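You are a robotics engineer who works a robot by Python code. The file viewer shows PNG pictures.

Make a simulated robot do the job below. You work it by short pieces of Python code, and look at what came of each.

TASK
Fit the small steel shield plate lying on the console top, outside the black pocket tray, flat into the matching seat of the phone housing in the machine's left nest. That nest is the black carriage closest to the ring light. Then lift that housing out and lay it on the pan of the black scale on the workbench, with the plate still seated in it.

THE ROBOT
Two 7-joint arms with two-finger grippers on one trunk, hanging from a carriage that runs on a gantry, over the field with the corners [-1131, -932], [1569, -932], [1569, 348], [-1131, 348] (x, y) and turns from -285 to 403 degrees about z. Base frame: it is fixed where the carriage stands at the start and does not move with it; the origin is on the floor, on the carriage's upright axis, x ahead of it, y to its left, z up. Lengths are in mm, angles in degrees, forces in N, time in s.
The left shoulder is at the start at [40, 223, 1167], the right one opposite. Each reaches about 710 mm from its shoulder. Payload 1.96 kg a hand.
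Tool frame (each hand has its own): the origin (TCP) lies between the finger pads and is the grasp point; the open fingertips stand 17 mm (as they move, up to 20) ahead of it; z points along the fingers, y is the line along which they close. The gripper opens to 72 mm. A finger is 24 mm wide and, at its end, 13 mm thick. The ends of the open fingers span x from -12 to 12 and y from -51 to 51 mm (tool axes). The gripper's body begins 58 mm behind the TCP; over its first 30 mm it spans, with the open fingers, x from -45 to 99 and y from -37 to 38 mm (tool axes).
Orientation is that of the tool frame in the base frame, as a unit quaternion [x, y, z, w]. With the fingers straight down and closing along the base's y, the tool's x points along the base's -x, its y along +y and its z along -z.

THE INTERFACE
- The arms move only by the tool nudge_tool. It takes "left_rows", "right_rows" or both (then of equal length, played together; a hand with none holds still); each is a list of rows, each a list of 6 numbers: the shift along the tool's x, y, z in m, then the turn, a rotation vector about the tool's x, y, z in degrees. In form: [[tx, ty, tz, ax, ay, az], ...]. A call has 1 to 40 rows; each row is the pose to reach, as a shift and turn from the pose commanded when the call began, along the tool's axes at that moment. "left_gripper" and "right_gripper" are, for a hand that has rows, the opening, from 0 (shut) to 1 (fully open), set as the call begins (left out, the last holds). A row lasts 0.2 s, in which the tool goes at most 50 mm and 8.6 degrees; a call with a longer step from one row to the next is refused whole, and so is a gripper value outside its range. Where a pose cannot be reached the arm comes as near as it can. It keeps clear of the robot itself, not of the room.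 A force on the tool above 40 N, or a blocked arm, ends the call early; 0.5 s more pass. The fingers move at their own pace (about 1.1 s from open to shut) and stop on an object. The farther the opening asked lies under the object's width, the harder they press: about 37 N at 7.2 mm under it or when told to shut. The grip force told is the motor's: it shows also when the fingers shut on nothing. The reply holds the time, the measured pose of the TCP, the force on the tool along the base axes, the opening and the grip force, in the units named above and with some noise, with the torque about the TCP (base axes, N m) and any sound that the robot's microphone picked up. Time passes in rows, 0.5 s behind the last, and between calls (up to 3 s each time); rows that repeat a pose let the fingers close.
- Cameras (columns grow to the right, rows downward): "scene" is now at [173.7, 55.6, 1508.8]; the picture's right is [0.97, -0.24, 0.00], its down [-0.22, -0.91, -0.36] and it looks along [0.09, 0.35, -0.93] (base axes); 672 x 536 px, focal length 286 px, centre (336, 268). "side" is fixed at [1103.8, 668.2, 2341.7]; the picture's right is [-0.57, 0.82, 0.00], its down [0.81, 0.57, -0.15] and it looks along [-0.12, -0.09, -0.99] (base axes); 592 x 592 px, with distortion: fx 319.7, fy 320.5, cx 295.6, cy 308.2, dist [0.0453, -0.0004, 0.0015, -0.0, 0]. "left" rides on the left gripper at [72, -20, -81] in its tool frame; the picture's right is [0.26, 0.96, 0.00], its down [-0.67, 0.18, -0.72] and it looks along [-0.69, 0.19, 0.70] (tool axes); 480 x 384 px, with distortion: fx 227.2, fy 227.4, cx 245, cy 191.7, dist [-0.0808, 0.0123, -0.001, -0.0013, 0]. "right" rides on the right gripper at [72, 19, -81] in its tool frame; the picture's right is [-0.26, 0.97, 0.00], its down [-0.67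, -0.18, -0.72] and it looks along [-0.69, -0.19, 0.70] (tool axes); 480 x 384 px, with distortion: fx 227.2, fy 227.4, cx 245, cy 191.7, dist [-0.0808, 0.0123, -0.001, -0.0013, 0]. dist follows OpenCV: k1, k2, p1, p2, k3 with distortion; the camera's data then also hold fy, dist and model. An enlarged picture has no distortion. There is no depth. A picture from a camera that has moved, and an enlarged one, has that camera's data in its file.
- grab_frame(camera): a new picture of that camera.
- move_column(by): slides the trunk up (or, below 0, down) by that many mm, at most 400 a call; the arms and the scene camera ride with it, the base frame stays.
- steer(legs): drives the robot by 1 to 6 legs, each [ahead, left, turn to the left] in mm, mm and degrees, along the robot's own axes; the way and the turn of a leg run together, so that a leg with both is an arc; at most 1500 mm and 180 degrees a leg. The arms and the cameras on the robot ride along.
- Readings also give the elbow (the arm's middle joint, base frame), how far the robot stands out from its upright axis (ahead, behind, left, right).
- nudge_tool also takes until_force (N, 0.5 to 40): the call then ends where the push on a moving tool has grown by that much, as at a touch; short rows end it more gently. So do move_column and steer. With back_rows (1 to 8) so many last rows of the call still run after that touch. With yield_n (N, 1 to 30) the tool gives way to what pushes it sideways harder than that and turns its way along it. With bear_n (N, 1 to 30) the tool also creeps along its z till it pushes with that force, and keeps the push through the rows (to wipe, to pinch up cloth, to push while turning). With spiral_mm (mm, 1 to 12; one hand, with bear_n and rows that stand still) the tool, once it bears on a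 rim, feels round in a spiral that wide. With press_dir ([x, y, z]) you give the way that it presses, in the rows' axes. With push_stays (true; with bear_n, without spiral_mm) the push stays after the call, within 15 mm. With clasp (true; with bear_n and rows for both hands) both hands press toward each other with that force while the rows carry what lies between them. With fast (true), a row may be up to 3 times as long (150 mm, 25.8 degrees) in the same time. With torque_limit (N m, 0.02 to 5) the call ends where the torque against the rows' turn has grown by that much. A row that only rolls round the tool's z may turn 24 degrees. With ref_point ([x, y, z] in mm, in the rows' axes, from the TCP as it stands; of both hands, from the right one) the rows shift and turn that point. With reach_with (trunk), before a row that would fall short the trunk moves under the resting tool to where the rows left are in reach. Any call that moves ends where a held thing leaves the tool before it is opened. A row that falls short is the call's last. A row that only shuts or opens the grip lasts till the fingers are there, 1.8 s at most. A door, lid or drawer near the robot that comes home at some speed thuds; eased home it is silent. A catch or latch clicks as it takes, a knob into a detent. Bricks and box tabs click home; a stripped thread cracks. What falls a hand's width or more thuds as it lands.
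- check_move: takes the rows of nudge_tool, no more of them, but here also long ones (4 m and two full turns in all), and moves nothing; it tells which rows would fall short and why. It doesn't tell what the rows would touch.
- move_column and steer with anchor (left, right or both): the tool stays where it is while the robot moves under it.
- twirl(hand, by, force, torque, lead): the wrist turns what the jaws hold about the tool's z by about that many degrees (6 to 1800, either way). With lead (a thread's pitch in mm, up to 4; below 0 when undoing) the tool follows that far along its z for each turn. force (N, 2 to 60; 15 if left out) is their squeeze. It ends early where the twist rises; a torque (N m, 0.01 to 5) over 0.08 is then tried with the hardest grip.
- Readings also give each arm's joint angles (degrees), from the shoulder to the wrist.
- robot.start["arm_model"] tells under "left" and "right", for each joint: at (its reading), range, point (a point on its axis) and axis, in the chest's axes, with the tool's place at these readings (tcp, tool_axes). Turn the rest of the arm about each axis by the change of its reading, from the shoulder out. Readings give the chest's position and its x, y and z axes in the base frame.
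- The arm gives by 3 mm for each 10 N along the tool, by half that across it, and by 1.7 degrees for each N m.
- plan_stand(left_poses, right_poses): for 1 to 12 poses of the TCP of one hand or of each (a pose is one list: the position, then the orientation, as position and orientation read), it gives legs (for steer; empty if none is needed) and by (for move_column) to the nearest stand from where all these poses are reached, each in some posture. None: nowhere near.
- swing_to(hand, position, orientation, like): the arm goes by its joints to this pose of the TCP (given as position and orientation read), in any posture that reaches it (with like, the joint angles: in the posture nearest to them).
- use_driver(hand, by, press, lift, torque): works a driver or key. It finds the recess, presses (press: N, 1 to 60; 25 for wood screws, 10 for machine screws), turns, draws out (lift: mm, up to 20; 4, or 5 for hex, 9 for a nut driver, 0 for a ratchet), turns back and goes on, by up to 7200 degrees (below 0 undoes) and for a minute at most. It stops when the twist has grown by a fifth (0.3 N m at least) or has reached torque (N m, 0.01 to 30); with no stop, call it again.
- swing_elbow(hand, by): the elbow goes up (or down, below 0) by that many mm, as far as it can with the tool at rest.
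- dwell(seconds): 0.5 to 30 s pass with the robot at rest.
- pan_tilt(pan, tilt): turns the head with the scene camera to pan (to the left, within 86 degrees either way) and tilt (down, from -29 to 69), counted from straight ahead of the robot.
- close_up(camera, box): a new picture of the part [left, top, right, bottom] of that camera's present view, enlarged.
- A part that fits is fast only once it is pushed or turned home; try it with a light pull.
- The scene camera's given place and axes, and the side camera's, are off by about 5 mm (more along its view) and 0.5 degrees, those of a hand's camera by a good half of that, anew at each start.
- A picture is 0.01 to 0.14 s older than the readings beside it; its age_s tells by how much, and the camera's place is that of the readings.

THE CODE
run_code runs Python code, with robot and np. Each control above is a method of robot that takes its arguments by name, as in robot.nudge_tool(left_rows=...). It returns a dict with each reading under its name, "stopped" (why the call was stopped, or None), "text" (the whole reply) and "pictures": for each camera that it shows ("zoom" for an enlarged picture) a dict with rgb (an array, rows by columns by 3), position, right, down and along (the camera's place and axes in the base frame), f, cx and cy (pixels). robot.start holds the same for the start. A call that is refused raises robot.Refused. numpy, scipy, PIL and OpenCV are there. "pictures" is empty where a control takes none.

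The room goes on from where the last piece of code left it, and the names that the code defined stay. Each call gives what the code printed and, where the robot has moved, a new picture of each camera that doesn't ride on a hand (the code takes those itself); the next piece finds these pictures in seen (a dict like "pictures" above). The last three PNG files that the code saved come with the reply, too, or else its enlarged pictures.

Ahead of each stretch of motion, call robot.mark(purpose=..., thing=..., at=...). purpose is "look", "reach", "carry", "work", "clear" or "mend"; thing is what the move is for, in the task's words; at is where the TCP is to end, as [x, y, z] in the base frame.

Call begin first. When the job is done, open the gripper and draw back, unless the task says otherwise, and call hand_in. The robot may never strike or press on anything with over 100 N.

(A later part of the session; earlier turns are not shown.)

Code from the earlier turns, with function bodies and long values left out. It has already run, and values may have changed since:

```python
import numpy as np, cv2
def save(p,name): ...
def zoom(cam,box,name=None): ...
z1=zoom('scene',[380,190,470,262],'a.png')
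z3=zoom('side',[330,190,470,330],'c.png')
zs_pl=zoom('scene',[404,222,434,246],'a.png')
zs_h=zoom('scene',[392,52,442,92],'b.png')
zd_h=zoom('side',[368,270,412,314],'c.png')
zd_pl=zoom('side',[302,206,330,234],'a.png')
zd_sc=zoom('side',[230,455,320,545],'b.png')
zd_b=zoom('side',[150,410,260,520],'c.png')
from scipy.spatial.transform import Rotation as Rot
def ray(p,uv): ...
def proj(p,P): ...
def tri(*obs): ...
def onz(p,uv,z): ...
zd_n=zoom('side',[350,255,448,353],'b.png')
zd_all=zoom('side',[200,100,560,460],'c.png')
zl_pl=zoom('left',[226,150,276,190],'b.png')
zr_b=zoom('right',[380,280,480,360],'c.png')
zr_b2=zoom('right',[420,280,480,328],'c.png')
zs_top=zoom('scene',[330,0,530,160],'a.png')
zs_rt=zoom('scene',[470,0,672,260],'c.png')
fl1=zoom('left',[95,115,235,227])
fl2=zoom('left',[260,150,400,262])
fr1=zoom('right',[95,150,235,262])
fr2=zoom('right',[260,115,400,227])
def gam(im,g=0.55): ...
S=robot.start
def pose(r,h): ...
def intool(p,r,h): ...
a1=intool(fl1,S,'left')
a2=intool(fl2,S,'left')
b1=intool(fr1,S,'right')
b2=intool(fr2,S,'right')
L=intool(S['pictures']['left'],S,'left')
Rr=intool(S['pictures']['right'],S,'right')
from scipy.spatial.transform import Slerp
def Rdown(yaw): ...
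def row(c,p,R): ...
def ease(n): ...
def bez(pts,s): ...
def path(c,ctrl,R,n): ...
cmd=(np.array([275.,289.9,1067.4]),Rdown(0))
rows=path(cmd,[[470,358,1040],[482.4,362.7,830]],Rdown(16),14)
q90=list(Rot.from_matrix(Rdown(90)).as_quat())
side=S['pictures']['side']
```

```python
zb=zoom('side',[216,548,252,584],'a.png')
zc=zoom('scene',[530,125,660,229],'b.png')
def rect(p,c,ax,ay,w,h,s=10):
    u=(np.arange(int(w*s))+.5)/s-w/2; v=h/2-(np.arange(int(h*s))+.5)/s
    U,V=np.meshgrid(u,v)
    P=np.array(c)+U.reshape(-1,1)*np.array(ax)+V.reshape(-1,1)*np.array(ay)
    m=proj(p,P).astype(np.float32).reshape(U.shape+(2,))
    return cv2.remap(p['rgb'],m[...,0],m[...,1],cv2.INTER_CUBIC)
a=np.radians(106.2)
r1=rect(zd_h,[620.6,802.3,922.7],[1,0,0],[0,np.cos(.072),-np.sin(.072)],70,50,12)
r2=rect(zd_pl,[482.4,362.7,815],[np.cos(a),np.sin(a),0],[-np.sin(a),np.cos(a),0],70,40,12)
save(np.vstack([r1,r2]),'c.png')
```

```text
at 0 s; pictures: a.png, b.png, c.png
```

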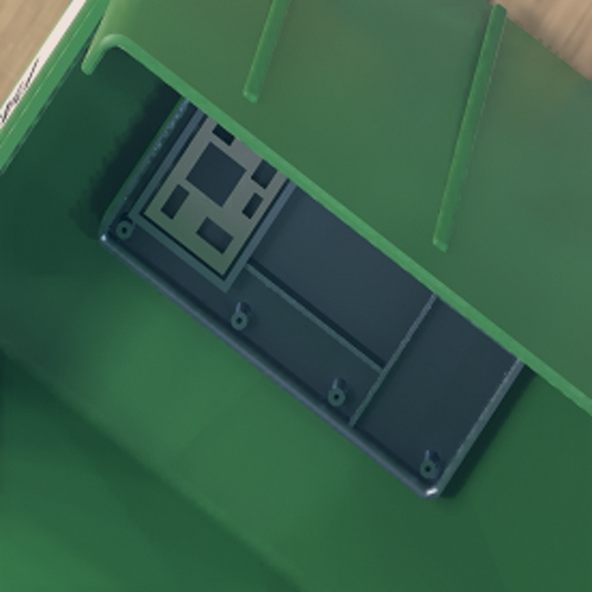

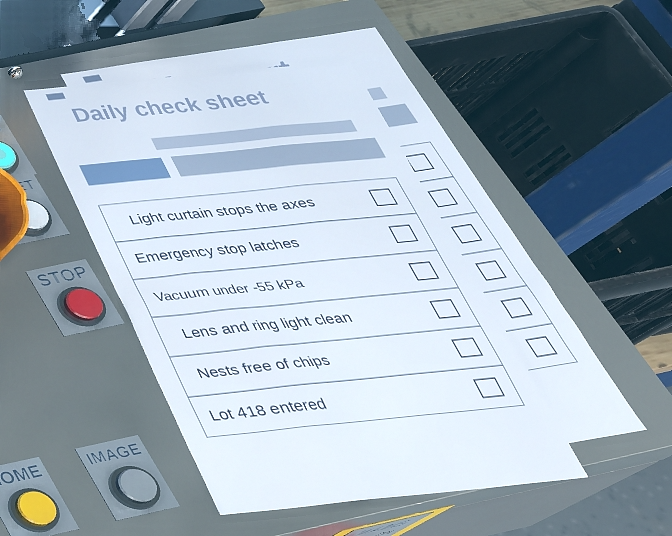

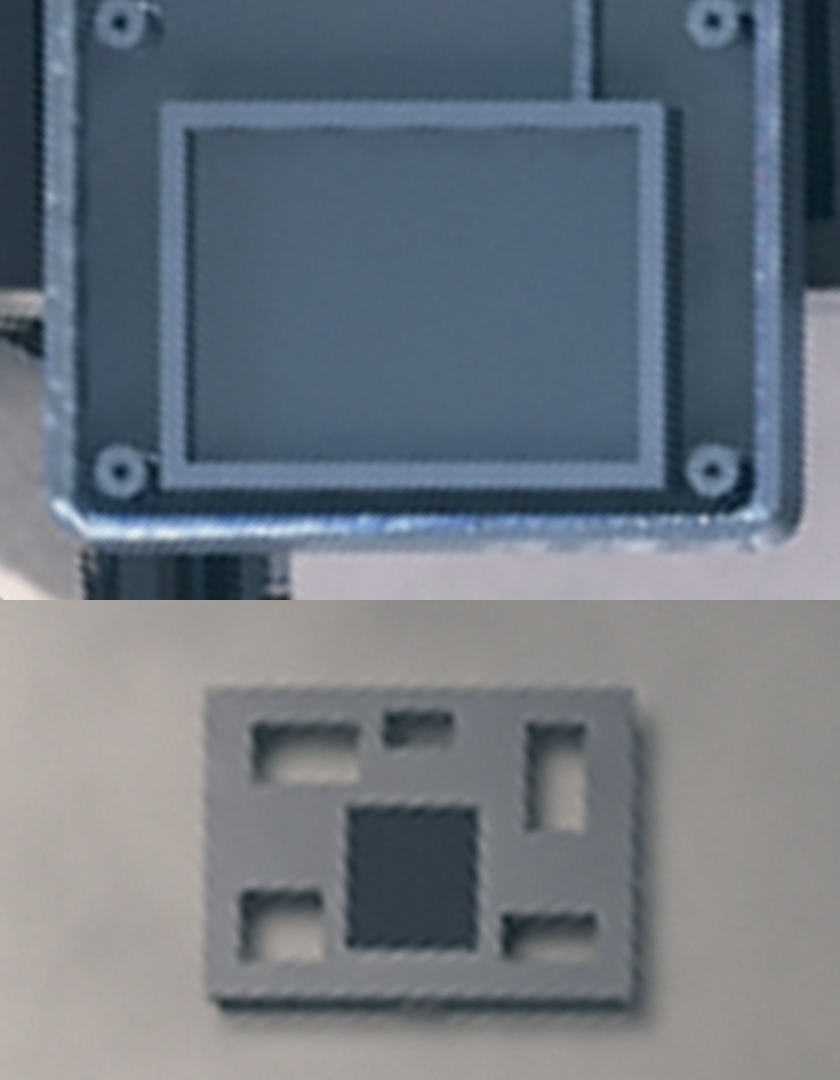

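```python
zl_b=zoom('left',[380,300,480,380],'a.png')
zs_b=zoom('scene',[340,0,440,80],'b.png')
zd_bm=zoom('side',[375,265,475,365],'c.png')
```

```text
at 0 s; pictures: a.png, b.png, c.png
```

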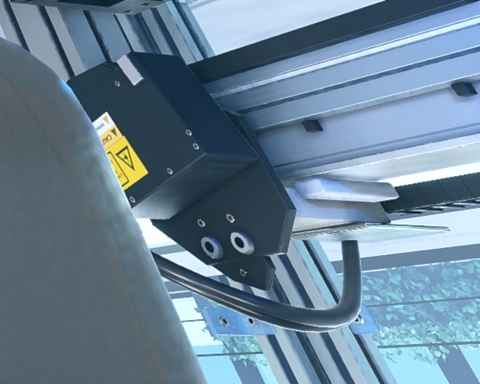

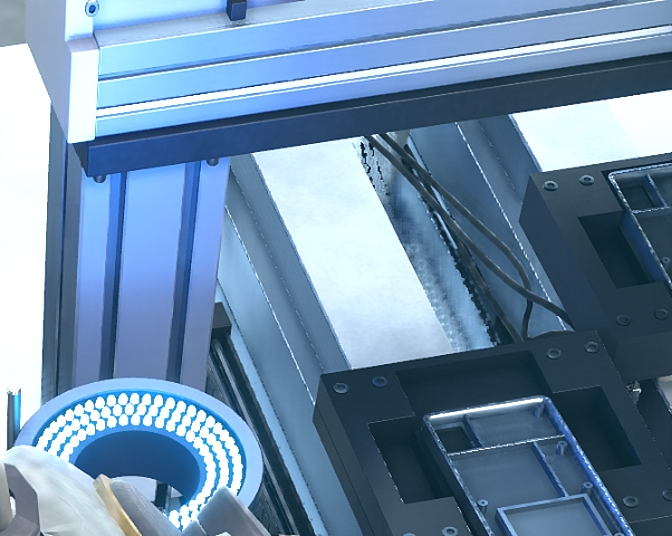

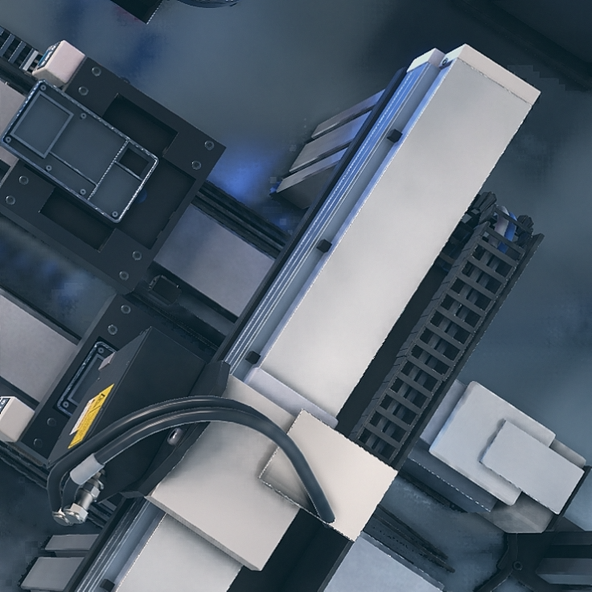

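```python
print('beam plate corner',tri((zs_b,(88,147)),(zd_bm,(402,68))))
print('sensor1',tri((zs_b,(236,3)),(zd_bm,(394,136))))
print('sensor2',tri((zl_b,(465,92)),(zd_bm,(324,245))),'sensor3',tri((zl_b,(314,128)),(zd_bm,(253,357))))
print('head window',tri((zl_b,(130,69)),(zd_bm,(106,361)),(zs_top,(434,71))))
print('head back low left',tri((zl_b,(180,56)),(zd_bm,(151,327))))
M=S['arm_model']['left']
def fk(q,M=M):
    R=np.eye(3);t=np.zeros(3);pts=[]
    for i in range(7):
        p=np.array(M['point'][i]);ax=np.array(M['axis'][i]);ax=ax/np.linalg.norm(ax)
        pts.append(R@p+t)
        Ri=Rot.from_rotvec(ax*np.radians(q[i]-M['at'][i])).as_matrix()
        t=R@(p-Ri@p)+t;R=R@Ri
    return R@np.array(M['tcp'])+t,R@np.array(M['tool_axes']).T,pts
from scipy.optimize import least_squares
lo,hi=np.array(M['range']).T
def ik(p,R,stand,q0):
    H=Rot.from_euler('z',stand[3],degrees=True).as_matrix()
    pc=H.T@(np.array(p)-np.array(stand[:3]));Rc=H.T@R
    def f(q):
        a,b,_=fk(q)
        return np.r_[a-pc,300*Rot.from_matrix(b@Rc.T).as_rotvec(),0.02*(q-q0)]
    s=least_squares(f,np.clip(q0,lo+.1,hi-.1),bounds=(lo,hi))
    return s.x,np.abs(s.fun[:6]).max(),H@fk(s.x)[2][3]+stand[:3]
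def sim(way,stand,q,n=10):
    for (p0,y0),(p1,y1) in zip(way[:-1],way[1:]):
        for s in np.linspace(0,1,n)[1:]:
            q,e,el=ik(np.array(p0)*(1-s)+np.array(p1)*s,Rdown(y0*(1-s)+y1*s),stand,q)
        print(p1,y1,q.round(0),round(e,1),el.round(0))
    return q
q=sim([([275,290,1067],0),([482,363,832],16),([482,363,900],16)],np.array([0,0,1167,0]),np.array(M['at']))
for st in [[330,290],[400,270],[300,330]]:
    print(st);o=np.array(st+[0])
    sim([(np.array([482,363,900])+o,16),([620,740,1000],-90),([620,760,940],-90),([620,860,925],-90),([620,850,1030],-90)],np.array(st+[1167,0]),q)
```

```text
beam plate corner (array([455.45, 990.29, 987.81]), np.float64(0.9182206109490836))
sensor1 (array([ 520.38, 1001.36, 1026.68]), np.float64(0.14563594634402435))
sensor2 (array([ 610.27, 1004.82, 1010.53]), np.float64(0.9176319425072128)) sensor3 (array([ 706.62, 1005.45, 1010.32]), np.float64(0.7831619278062756))
head window (array([760.86, 930.63, 974.33]), np.float64(8.72537728550515))
head back low left (array([719.93, 941.99, 967.94]), np.float64(3.6845367511978067))
[482, 363, 832] 16 [101.  13. -15.  58. -16. -41.  11.] 0.0 [ 293.  289. 1187.]
[482, 363, 900] 16 [113.  12. -18.  67. -17. -44.  11.] 0.0 [ 284.  283. 1242.]
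[330, 290]
[620, 740, 1000] -90 [ 131.    1.  -66.  111.  -52.  -30. -114.] 0.0 [ 573.  545. 1329.]
[620, 760, 940] -90 [ 122.    9.  -61.  106.  -49.  -22. -115.] 0.0 [ 591.  578. 1291.]
[620, 860, 925] -90 [ 118.   30.  -60.   78.  -49.  -32. -114.] 0.0 [ 564.  665. 1255.]
[620, 850, 1030] -90 [ 133.   23.  -70.   82.  -55.  -44. -112.] 0.0 [ 544.  639. 1317.]
[400, 270]
[620, 740, 1000] -90 [ 134.    6.  -74.  120.  -49.  -27. -130.] 0.0 [ 630.  546. 1340.]
[620, 760, 940] -90 [ 126.   15.  -67.  115.  -47.  -19. -130.] 0.0 [ 644.  586. 1302.]
[620, 860, 925] -90 [ 123.   36.  -66.   86.  -47.  -29. -128.] 0.0 [ 611.  665. 1266.]
[620, 850, 1030] -90 [ 138.   26.  -79.   90.  -53.  -42. -125.] 0.0 [ 594.  631. 1327.]
[300, 330]
[620, 740, 1000] -90 [ 132.   -5.  -59.  111.  -50.  -30. -106.] 0.0 [ 544.  555. 1332.]
[620, 760, 940] -90 [ 123.    2.  -56.  107.  -48.  -22. -107.] 0.0 [ 567.  585. 1295.]
[620, 860, 925] -90 [ 118.   22.  -57.   83.  -49.  -30. -109.] 0.0 [ 552.  674. 1261.]
[620, 850, 1030] -90 [ 132.   16.  -66.   87.  -54.  -43. -107.] 0.0 [ 528.  648. 1323.]
at 0 s; pictures: none, as the robot has not moved
```

```python
def brief(r):
    print({k:r[k] for k in ['t','stopped','left_position','left_orientation','left_force','left_torque','left_finger_gap','left_gripper_force','left_joint angles','chest position'] if k in r})
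    t,R=pose(r,'left');print(' tool z',(R[:,2]*57.3).round(2),'yaw',round(np.degrees(np.arctan2(R[1,1],R[0,1]))-90,2))
    for l in r['text'].splitlines():
        if not l.startswith(('left_','right_','t:','trunk','robot x','stands','chest','head')): print(' >',l)
def go(ctrl,R,n,hold=0,**kw):
    global cmd
    rows=path(cmd,ctrl,R,n);rows+=[rows[-1]]*hold
    r=robot.nudge_tool(left_rows=rows,**kw)
    cmd=(np.array(ctrl[-1],float),R)
    if r['stopped']: cmd=(np.array(r['left_position'],float),R)
    brief(r);return r
robot.mark(purpose='reach',thing='steel shield plate',at=[482,362,832])
r1=go([[470,358,1030],[482,362,866]],Rdown(16.2),14,left_gripper=0.68)
print(r1['pictures'].keys())
p1=robot.grab_frame(camera='left')['pictures']['left'];save(p1,'a.png')
uv=proj(p1,[482.4,362.7,815])[0];print(uv)
def zat(cam,uv,w,name=None):
    asp={'left':.8,'right':.8,'scene':536/672,'side':1}[cam]
    return zoom(cam,[int(round(x)) for x in (uv[0]-w/2,uv[1]-w*asp/2,uv[0]+w/2,uv[1]+w*asp/2)],name)
p1z=zat('left',uv,90,'b.png')
s1z=zoom('scene',[385,195,460,255],'c.png')
```

```text
{'t': 3.2, 'stopped': None, 'left_position': [482.3, 361.9, 866.5], 'left_orientation': [-0.141, 0.99, 0.0, 0.0], 'left_force': [-0.1, 0.3, -0.6], 'left_torque': [0.01, 0.0, -0.02], 'left_finger_gap': 48.6, 'left_gripper_force': 0.0, 'left_joint angles': [107.4, 12.5, -16.0, 63.8, -15.8, -42.5, 10.3], 'chest position': [-0.7, -0.4, 1166.3]}
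 tool z [  0.    0.  -57.3] yaw 16.21
 > left joints allow a turn about the tool's z of: [270.0, -260.0]
dict_keys([])
[245.38 125.72]
at 3 s; pictures: scene, side, a.png, b.png, c.png
```

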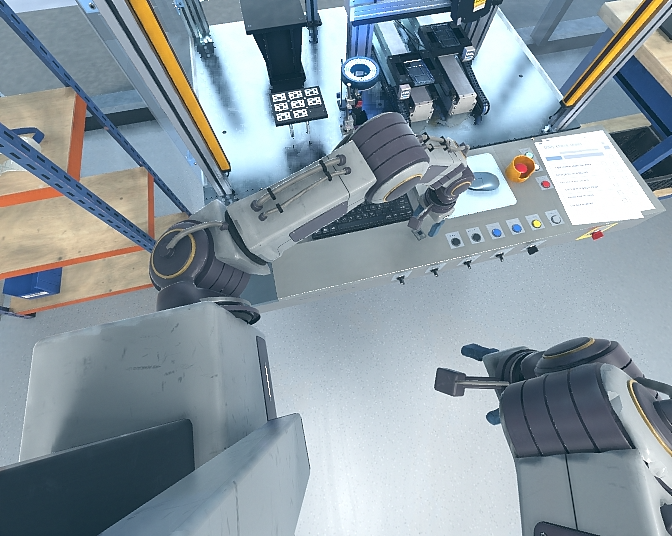

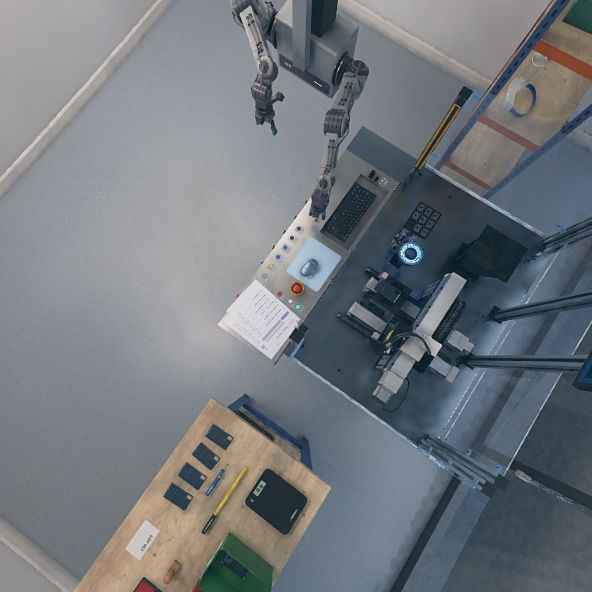

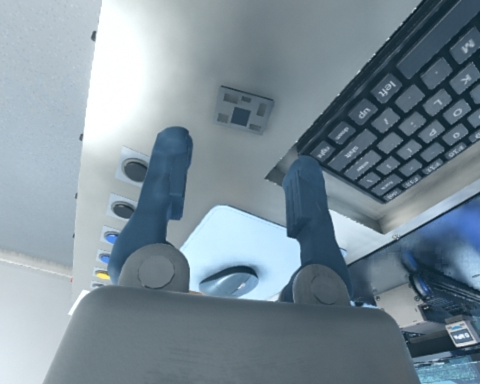

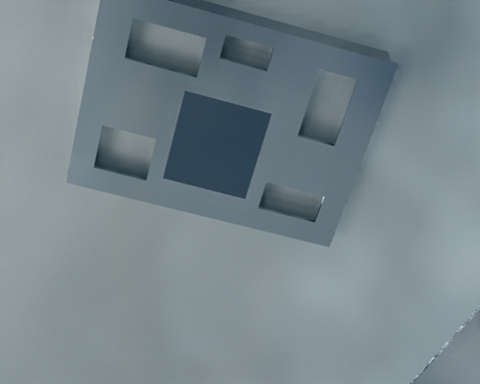

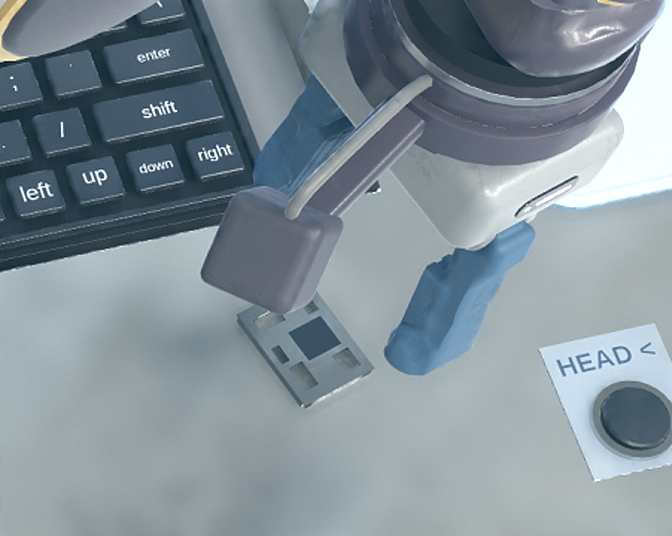

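```python
p1z=zat('left',[245,109],80,'a.png')
f1=zat('left',[172,175],130);f2=zat('left',[303,195],130)
save(gam(np.hstack([f1['rgb'],f2['rgb']])),'b.png')
g1=zat('left',[156,271],80);g2=zat('left',[326,289],80)
save(gam(np.hstack([g1['rgb'],g2['rgb']]),.8),'c.png')
print(intool(p1z,r1,'left')['position'])
```

```text
[ 71.64 -18.95 -81.4 ]
at 3 s; pictures: a.png, b.png, c.png
```

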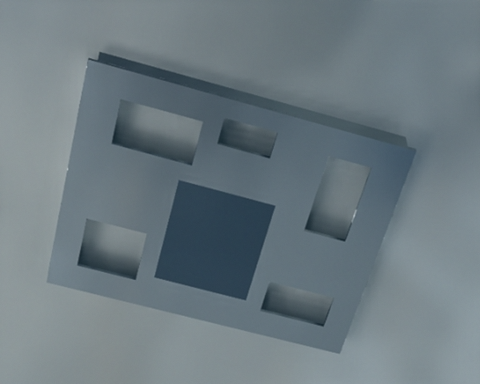

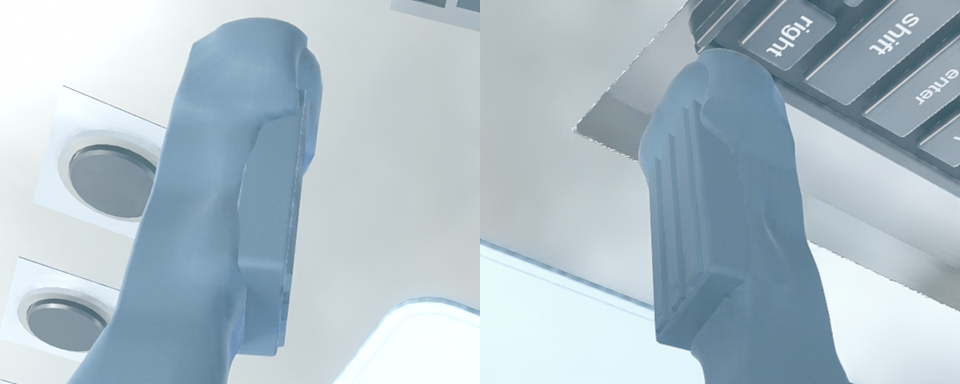

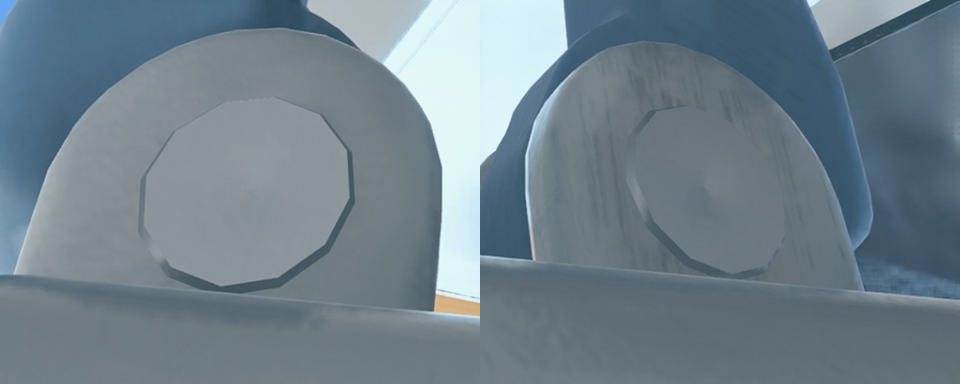

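```python
c1=[(88.5,60),(415.5,150),(340,353),(47.5,282)]
c0=[(153.5,143.5),(333,141.5),(328.5,239.5),(157,241)]
T=np.array([tri((p1z,a),(zl_pl,b))[0] for a,b in zip(c1,c0)]);print(T,[tri((p1z,a),(zl_pl,b))[1] for a,b in zip(c1,c0)])
for z in [815,810,805,800]:
    P=np.array([onz(p1z,a,z) for a in c1]);P0=np.array([onz(zl_pl,a,z) for a in c0])
    d=(P[1]-P[0]+P[2]-P[3]);e=(P[3]-P[0]+P[2]-P[1])
    print(z,P.mean(0),np.linalg.norm(P-np.roll(P,-1,0),axis=1),np.degrees(np.arctan2(d[1],d[0])).round(2),np.degrees(np.arctan2(e[1],e[0])).round(2),'|',P0.mean(0),np.linalg.norm(P0-np.roll(P0,-1,0),axis=1))
def tl(p,r=None):
    q=dict(p);q['position']=CAM.copy()
    for k,v in zip(['right','down','along'],CAX): q[k]=v
    return q
CAM=np.array([72,-19.5,-81.])
q_=intool(p1z,r1,'left');CAX=np.array([q_['right'],q_['down'],q_['along']]);print(CAX.round(4).tolist(),[a1[k].round(4).tolist() for k in ['right','down','along']])
P=np.array([onz(tl(f1),(284,266),-20),onz(tl(f1),(276,355),-20),onz(tl(f2),(230,270),-20),onz(tl(f2),(177,342),-20)]);print(P,P.mean(0))
P=np.array([onz(tl(fl1),(251,262),-21),onz(tl(fl1),(252,351),-21),onz(tl(fl2),(176,235),-21),onz(tl(fl2),(127,296),-21)]);print(P,P.mean(0))
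print(onz(tl(g1),(247,193),-51),onz(tl(g2),(228,190),-51))
```

```text
[[474.46 338.03 799.84]
 [463.06 373.05 801.98]
 [488.92 380.56 801.61]
 [502.3  346.06 796.94]] [np.float64(0.281309197285793), np.float64(0.7891058231529104), np.float64(0.9259123737636771), np.float64(0.2541232830380737)]
815 [475.77 356.51 815.  ] [33.93 24.56 33.97 24.53] 106.13 16.11 | [469.96 355.12 815.  ] [34.94 25.35 34.81 25.26]
810 [477.91 357.75 810.  ] [35.21 25.48 35.25 25.45] 106.13 16.11 | [473.99 356.4  810.  ] [35.47 25.73 35.34 25.64]
805 [480.05 358.98 805.  ] [36.48 26.41 36.53 26.37] 106.13 16.11 | [478.01 357.68 805.  ] [36.   26.11 35.86 26.02]
800 [482.2  360.22 800.  ] [37.76 27.33 37.8  27.3 ] 106.13 16.11 | [482.03 358.96 800.  ] [36.52 26.5  36.39 26.41]
[[0.2611, 0.9654, 0.0003], [-0.6755, 0.183, -0.7142], [-0.6895, 0.1862, 0.6999]] [[0.2648, 0.9643, 0.0009], [-0.6745, 0.1858, -0.7145], [-0.6891, 0.1886, 0.6997]]
[[  3.57 -26.46 -20.  ]
 [-12.93 -26.3  -20.  ]
 [  3.27  24.74 -20.  ]
 [-12.93  24.64 -20.  ]] [ -4.76  -0.85 -20.  ]
[[  5.14 -32.6  -21.  ]
 [-11.94 -32.15 -21.  ]
 [  3.66  30.04 -21.  ]
 [-11.66  30.01 -21.  ]] [ -3.7   -1.17 -21.  ]
[  1.38 -28.56 -51.  ] [  1.94  28.88 -51.  ]
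at 3 s; pictures: none, as the robot has not moved
```

```python
tgt=cmd[0]+cmd[1]@np.array([7.5,-1.5,38])
r2=go([cmd[0]+cmd[1]@np.array([7.5,-1.5,20]),tgt],Rdown(16.15),5)
p2=robot.grab_frame(camera='left')['pictures']['left']
p2w=zoom('left',[130,90,350,266],'a.png')
p2z=zat('left',[243,150],110,'b.png')
s2z=zoom('scene',[395,212,445,252],'c.png')
```

```text
{'t': 4.7, 'stopped': None, 'left_position': [475.3, 358.4, 828.4], 'left_orientation': [-0.141, 0.99, 0.0, 0.001], 'left_force': [0.5, 1.1, -0.5], 'left_torque': [0.0, -0.02, 0.04], 'left_finger_gap': 48.6, 'left_gripper_force': 0.0, 'left_joint angles': [101.6, 12.8, -14.5, 61.8, -15.1, -38.7, 10.4], 'chest position': [-0.7, -0.5, 1166.3]}
 tool z [  0.11   0.02 -57.3 ] yaw 16.21
 > left joints allow a turn about the tool's z of: [270.0, -270.0]
at 5 s; pictures: scene, side, a.png, b.png, c.png
```

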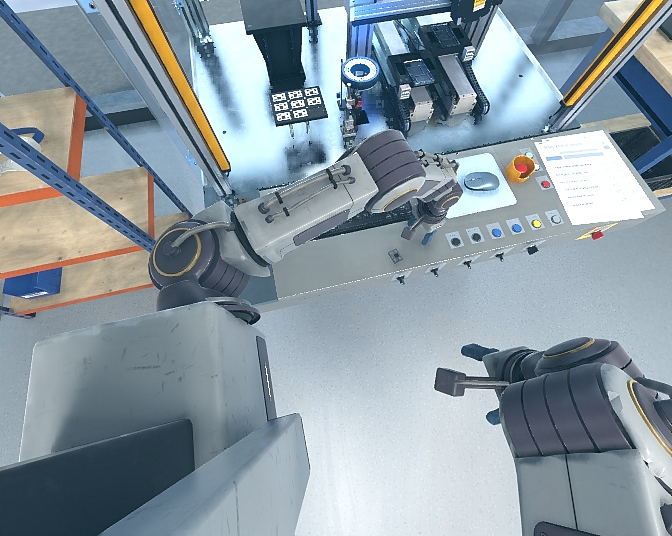

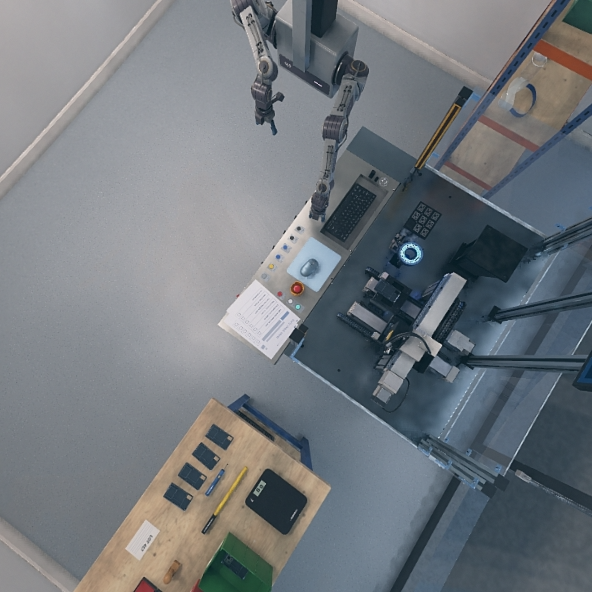

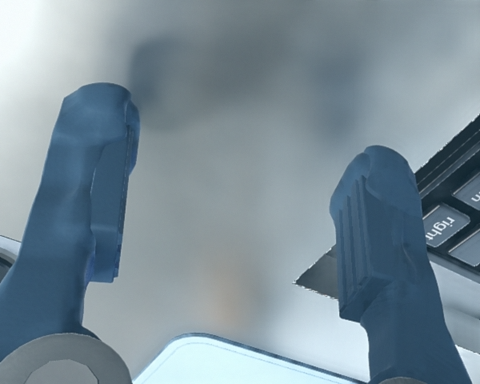

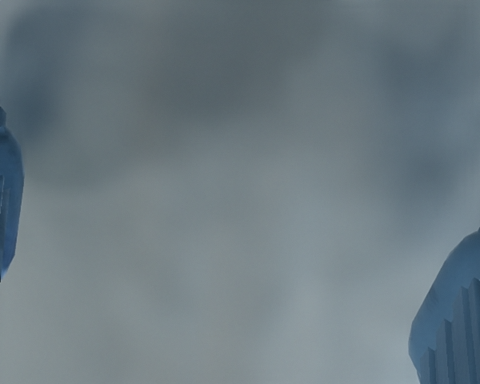

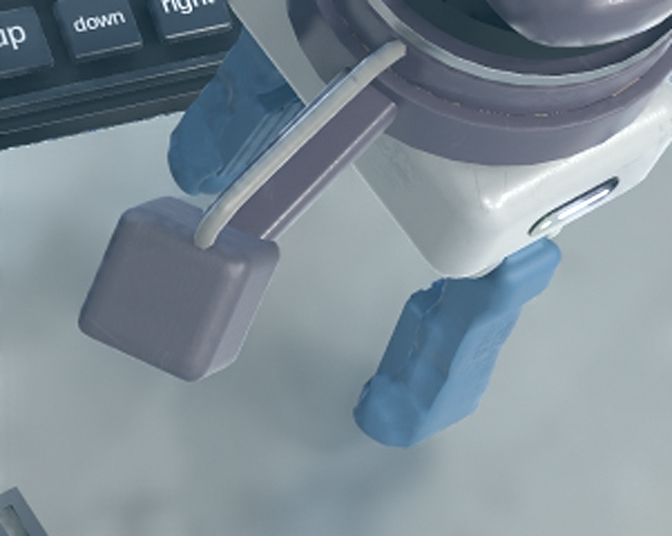

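```python
s3=zoom('scene',[376,240,416,272],'a.png')
g=robot.grab_frame(camera='left');p2=g['pictures']['left'];save(p2,'b.png');print(g['text'])
d3=zoom('side',[285,180,345,240],'c.png')
```

```text
taken
at 5 s; pictures: a.png, b.png, c.png
```

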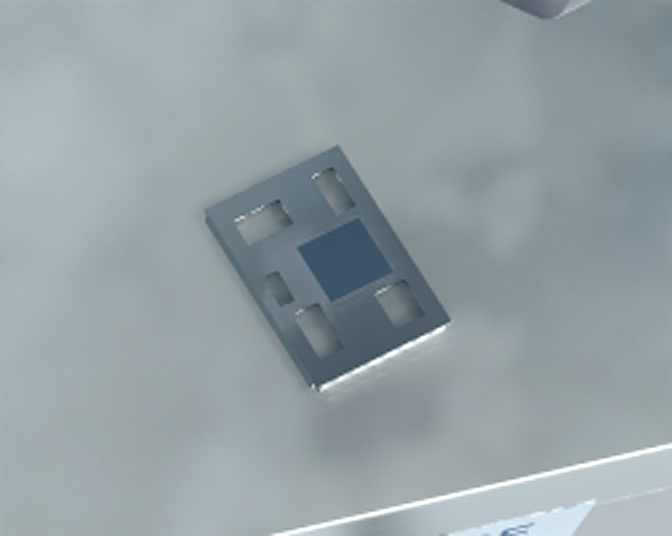

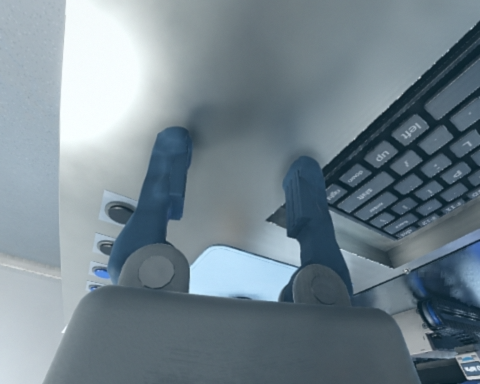

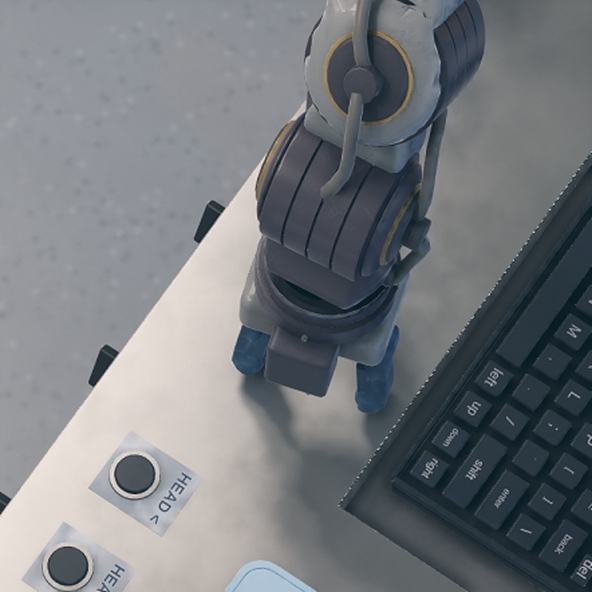

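```python
def quad(p,c,z):
    P=np.array([onz(p,a,z) for a in c])
    d=(P[1]-P[0]+P[2]-P[3]);e=(P[3]-P[0]+P[2]-P[1])
    print(z,P.mean(0),np.linalg.norm(P-np.roll(P,-1,0),axis=1),np.degrees(np.arctan2(d[1],d[0])).round(2),np.degrees(np.arctan2(e[1],e[0])).round(2))
    return P
print(s3['position'],zs_pl['position'],s3['along'].round(4).tolist(),zs_pl['along'].tolist())
s3n=dict(s3)
for k in ['position','right','down','along']: s3n[k]=zs_pl[k]
A=quad(zs_pl,[(334,368),(215,206),(338,142),(461,302)],813)
B=quad(s3n,[(314,384),(205,210),(339,145),(451,320)],813)
print(B.mean(0)-A.mean(0), 'console edge',onz(s3n,(450,495),812))
# keyboard recess corner by the three hand views
print(tri((zl_pl,(391,367)),(f2,(94,130))),tri((zl_pl,(391,367)),(p2w,(294,282))),tri((f2,(94,130)),(p2w,(294,282))))
```

```text
[ 173.7   55.6 1508.8] [ 173.7   55.6 1508.8] [0.0865, 0.3519, -0.932] [0.0865, 0.3519, -0.932]
813 [483.33 363.52 813.  ] [35.45 25.68 35.68 26.13] 105.54 15.07
813 [399.55 314.54 813.  ] [35.04 26.09 35.62 26.05] 102.99 12.75
[-83.77 -48.98   0.  ] console edge [406.52 271.07 812.  ]
(array([522.16, 405.79, 801.43]), np.float64(1.0894902280278655)) (array([516.22, 402.48, 807.62]), np.float64(0.7257148173784942)) (array([521.49, 405.72, 803.67]), np.float64(0.20267690623033716))
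at 5 s; pictures: none, as the robot has not moved
```

```python
robot.mark(purpose='reach',thing='steel shield plate',at=[391.5,309.5,823])
r3=go([[470,355,865],[391.5,309.5,875],[391.5,309.5,831]],Rdown(13.7),9)
p3=robot.grab_frame(camera='left')['pictures']['left']
p3w=zoom('left',[130,90,350,266],'a.png')
p3z=zat('left',[243,150],110,'b.png')
s4=zoom('scene',[372,232,422,272],'c.png')
```

```text
{'t': 6.8, 'stopped': None, 'left_position': [390.9, 308.3, 831.0], 'left_orientation': [-0.119, 0.993, -0.001, 0.001], 'left_force': [-0.6, 0.2, -0.3], 'left_torque': [-0.04, -0.02, -0.03], 'left_finger_gap': 48.6, 'left_gripper_force': 0.1, 'left_joint angles': [114.2, 4.2, -16.3, 96.3, -14.0, -18.0, 7.5], 'chest position': [-0.7, -0.5, 1166.3]}
 tool z [  0.13  -0.1  -57.3 ] yaw 13.67
 > left joints allow a turn about the tool's z of: [210.0, -200.0]
at 7 s; pictures: scene, side, a.png, b.png, c.png
```

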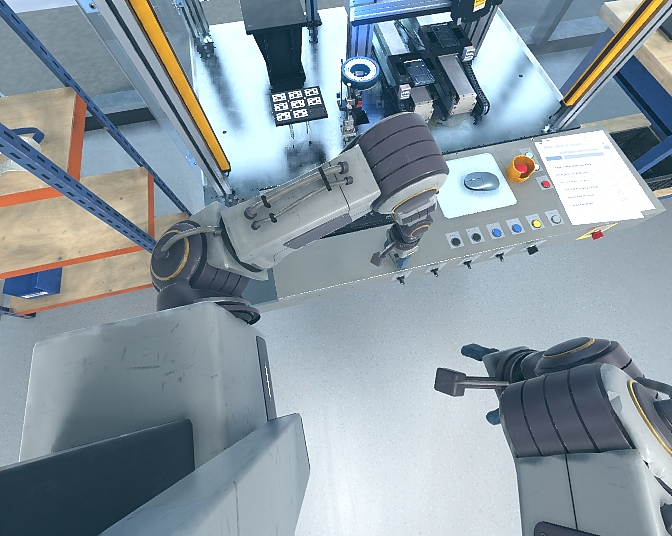

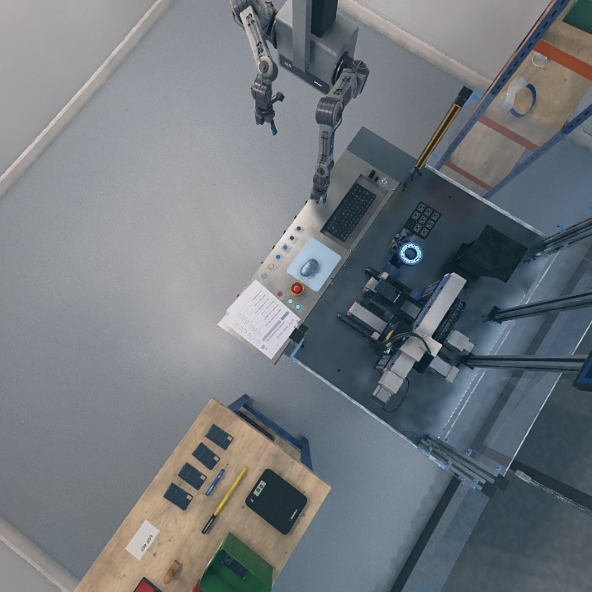

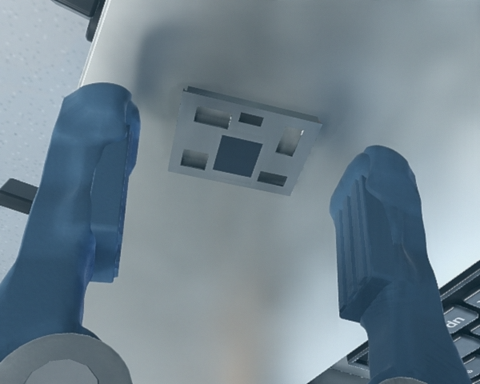

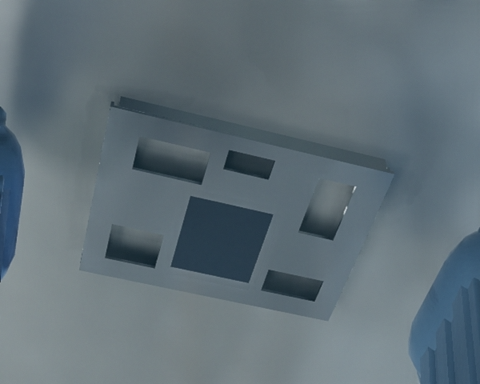

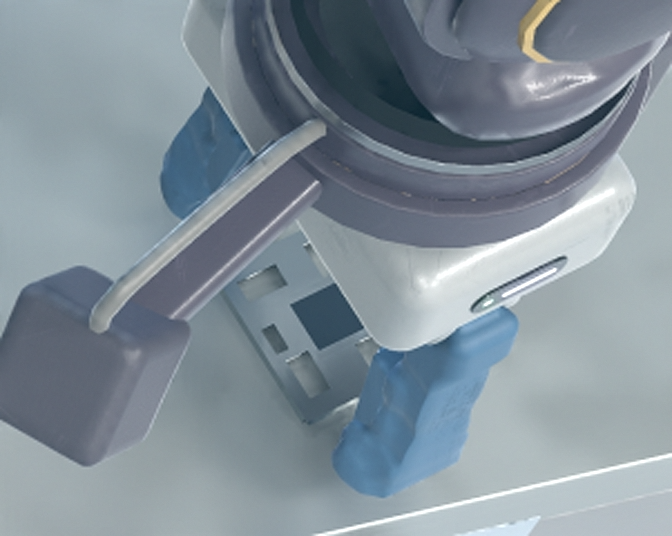

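```python
ax=[]
for p,r in [(fl1,S),(p1z,r1),(p2z,r2),(p3z,r3)]:
    q_=intool(p,r,'left');ax.append([q_['right'],q_['down'],q_['along']]);print(q_['position'])
CAX=Rot.from_matrix(np.array(ax)).mean().as_matrix();print(CAX.round(4).tolist())
c3=[(110,105.5),(394.5,173.5),(328,320.5),(79.5,269.5)]
for z in [23,25,27]: quad(tl(p3z),c3,z)
for z in [58,60,62]: quad(tl(p1z),c1,z)
# skirt height
o,d=ray(tl(p3z),(121,96));P=quad(tl(p3z),c3,25);print(P,o+d*(P[0,0]-o[0])/d[0])
```

```text
[ 71.16 -19.64 -78.8 ]
[ 71.64 -18.95 -81.4 ]
[ 71.75 -18.48 -80.24]
[ 71.2  -17.61 -79.69]
[[0.2627, 0.9649, 0.0006], [-0.6749, 0.1842, -0.7145], [-0.6895, 0.1873, 0.6996]]
23 [-3.88 -1.43 23.  ] [36.16 26.01 35.97 26.04] 90.06 179.97
25 [-5.34 -1.08 25.  ] [36.85 26.51 36.66 26.54] 90.06 179.97
27 [-6.8  -0.73 27.  ] [37.55 27.01 37.35 27.04] 90.06 179.97
58 [ 5.15 -3.08 58.  ] [35.49 25.7  35.54 25.67] 89.98 179.99
60 [ 4.19 -2.84 60.  ] [36.   26.07 36.05 26.03] 89.98 179.99
62 [ 3.23 -2.61 62.  ] [36.51 26.44 36.56 26.4 ] 89.98 179.99
25 [-5.34 -1.08 25.  ] [36.85 26.51 36.66 26.54] 90.06 179.97
[[  7.95 -19.51  25.  ]
 [  7.9   17.34  25.  ]
 [-18.61  17.26  25.  ]
 [-18.59 -19.4   25.  ]] [  7.95 -18.42  27.74]
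at 7 s; pictures: none, as the robot has not moved
```

```python
zs=[2,4,5]+list(np.arange(5.6,14,0.6))
r4=robot.nudge_tool(left_rows=[[0.0003,0,z/1000,0,0,0] for z in zs],until_force=2.5);brief(r4)
p4z=zat('left',[243,155],110,'b.png')
p4w=zoom('left',[130,90,350,266],'a.png')
```

```text
{'t': 10.5, 'stopped': "stopped in row 16 (left hand): the force on the tool changed by as much as was asked; the commanded pose now lies on the row's line, as far along as the tool got", 'left_position': [392.7, 309.2, 819.4], 'left_orientation': [-0.119, 0.993, -0.001, 0.001], 'left_force': [0.5, 0.7, -0.9], 'left_torque': [0.0, 0.01, 0.0], 'left_finger_gap': 48.6, 'left_gripper_force': 0.0, 'left_joint angles': [112.1, 4.5, -15.9, 94.6, -13.7, -17.4, 7.8], 'chest position': [-0.7, -0.5, 1166.3]}
 tool z [  0.13  -0.1  -57.3 ] yaw 13.67
 > left joints allow a turn about the tool's z of: [210.0, -200.0]
 > stopped in row 16 (left hand): the force on the tool changed by as much as was asked; the commanded pose now lies on the row's line, as far along as the tool got
at 11 s; pictures: scene, side, b.png, a.png
```

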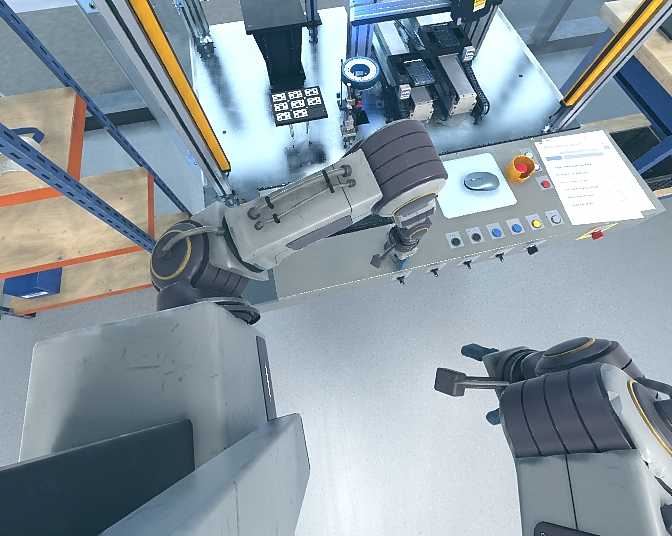

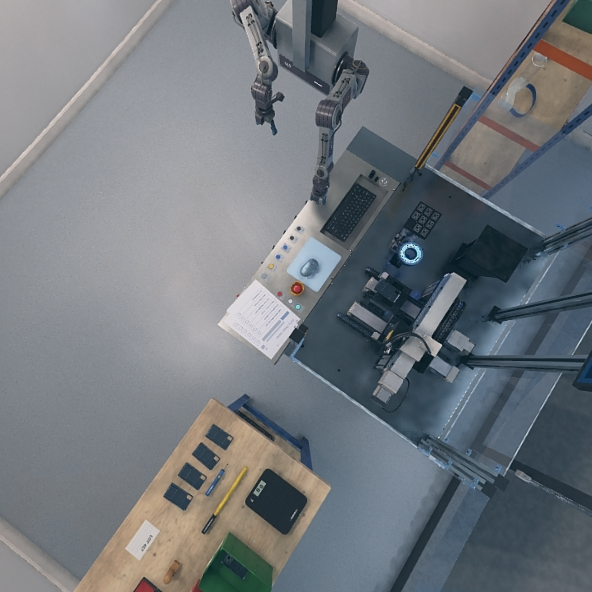

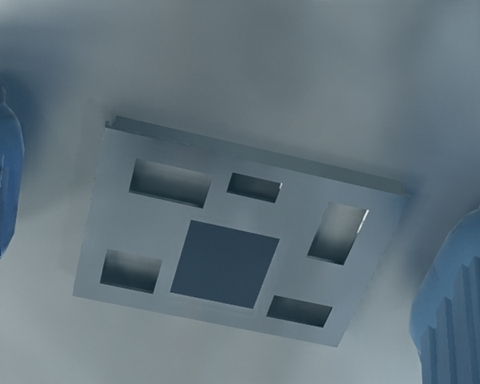

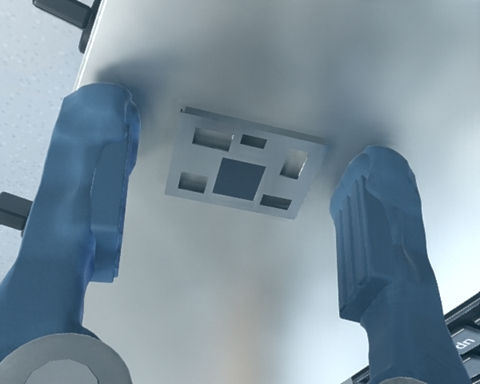

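```python
def fitrect(p,c,L,W,show=True):
    p=tl(p)
    m=np.array([[W/2,-L/2],[W/2,L/2],[-W/2,L/2],[-W/2,-L/2]])
    def f(x):
        a=np.radians(x[3]);R=np.array([[np.cos(a),-np.sin(a)],[np.sin(a),np.cos(a)]])
        P=np.c_[m@R.T+x[:2],np.full(4,x[2])]
        return (proj(p,P)-np.array(c)).ravel()
    s=least_squares(f,[0,0,25,0])
    if show: print(s.x,'res',np.abs(s.fun).max().round(2))
    return s.x
fitrect(p1z,c1,36,26);fitrect(p3z,c3,36,26)
c4=[(105.5,126),(411,196),(336.5,347),(73,295)]
fitrect(p4z,c4,36,26)
```

```text
[ 4.26 -2.86 59.86 -0.01] res 0.22
[-3.74 -1.46 22.8   0.02] res 0.47
[-2.65 -1.11 12.15  0.13] res 1.12
at 11 s; pictures: none, as the robot has not moved
```

```python
r5=robot.nudge_tool(left_rows=[[-0.0008,0,-0.0003,0,0,0]]*4,left_gripper=0.45);brief(r5)
cmd=(np.array([392.0,309.6,820.2]),Rdown(13.7))
p5z=zat('left',[243,160],120,'b.png')
p5w=zoom('left',[130,90,350,266],'a.png')
```

```text
{'t': 11.9, 'stopped': None, 'left_position': [393.5, 308.4, 819.3], 'left_orientation': [-0.119, 0.993, -0.001, 0.001], 'left_force': [-0.2, 0.4, 2.1], 'left_torque': [0.04, 0.0, 0.02], 'left_finger_gap': 32.2, 'left_gripper_force': 0.1, 'left_joint angles': [112.2, 4.4, -15.9, 94.7, -13.7, -17.5, 7.8], 'chest position': [-0.6, -0.3, 1166.3]}
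 tool z [  0.13  -0.1  -57.3 ] yaw 13.67
 > left joints allow a turn about the tool's z of: [210.0, -200.0]
at 12 s; pictures: scene, side, b.png, a.png
```

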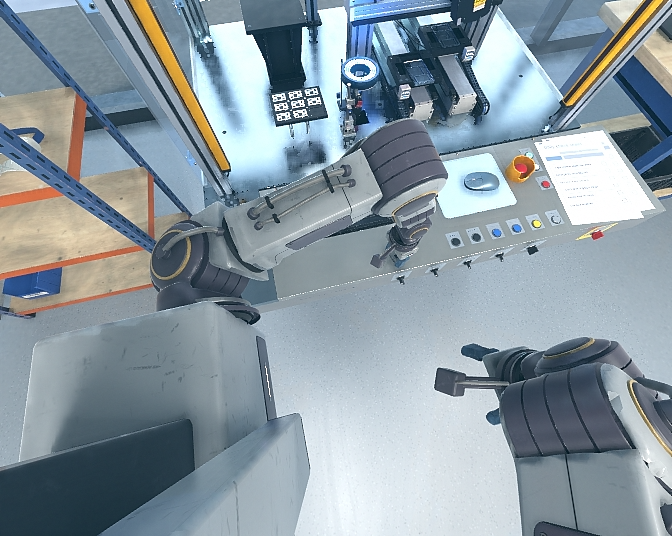

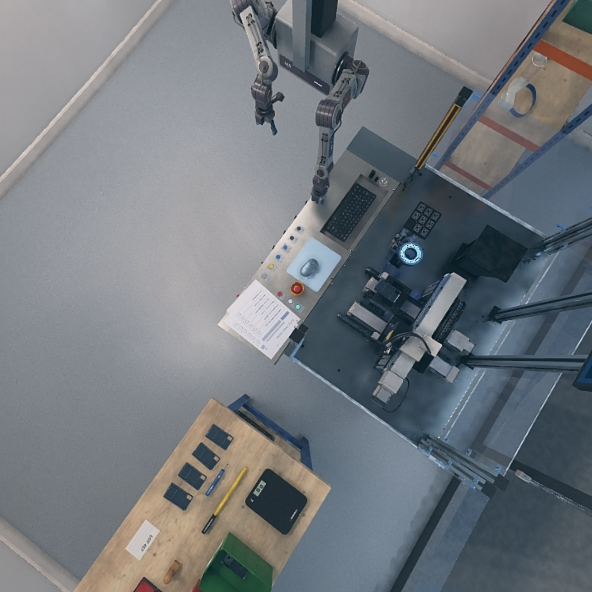

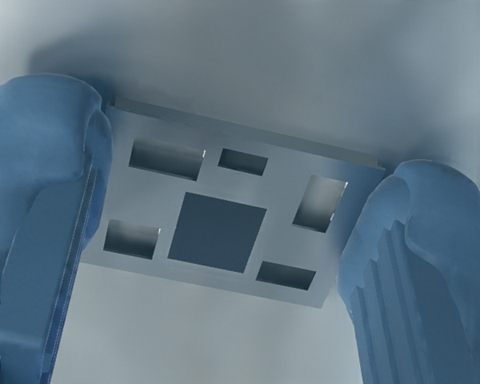

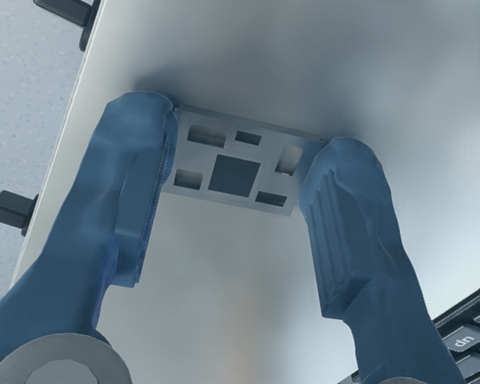

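```python
r6=robot.nudge_tool(left_rows=[[0,0,-0.0003,0,0,0]]*3,left_gripper=0.32);brief(r6)
cmd=(np.array([392.0,309.6,820.3]),Rdown(13.7))
p6z=zat('left',[243,160],120,'b.png')
p6w=zoom('left',[130,90,350,266],'a.png')
```

```text
{'t': 13.1, 'stopped': None, 'left_position': [392.1, 308.8, 822.4], 'left_orientation': [-0.119, 0.993, -0.001, 0.001], 'left_force': [-0.3, 0.2, 5.7], 'left_torque': [0.02, -0.02, 0.03], 'left_finger_gap': 22.2, 'left_gripper_force': 0.2, 'left_joint angles': [112.5, 4.4, -15.9, 94.8, -13.8, -17.7, 7.8], 'chest position': [-0.5, -0.3, 1166.3]}
 tool z [  0.13  -0.1  -57.3 ] yaw 13.67
 > left joints allow a turn about the tool's z of: [210.0, -200.0]
at 13 s; pictures: scene, side, b.png, a.png
```

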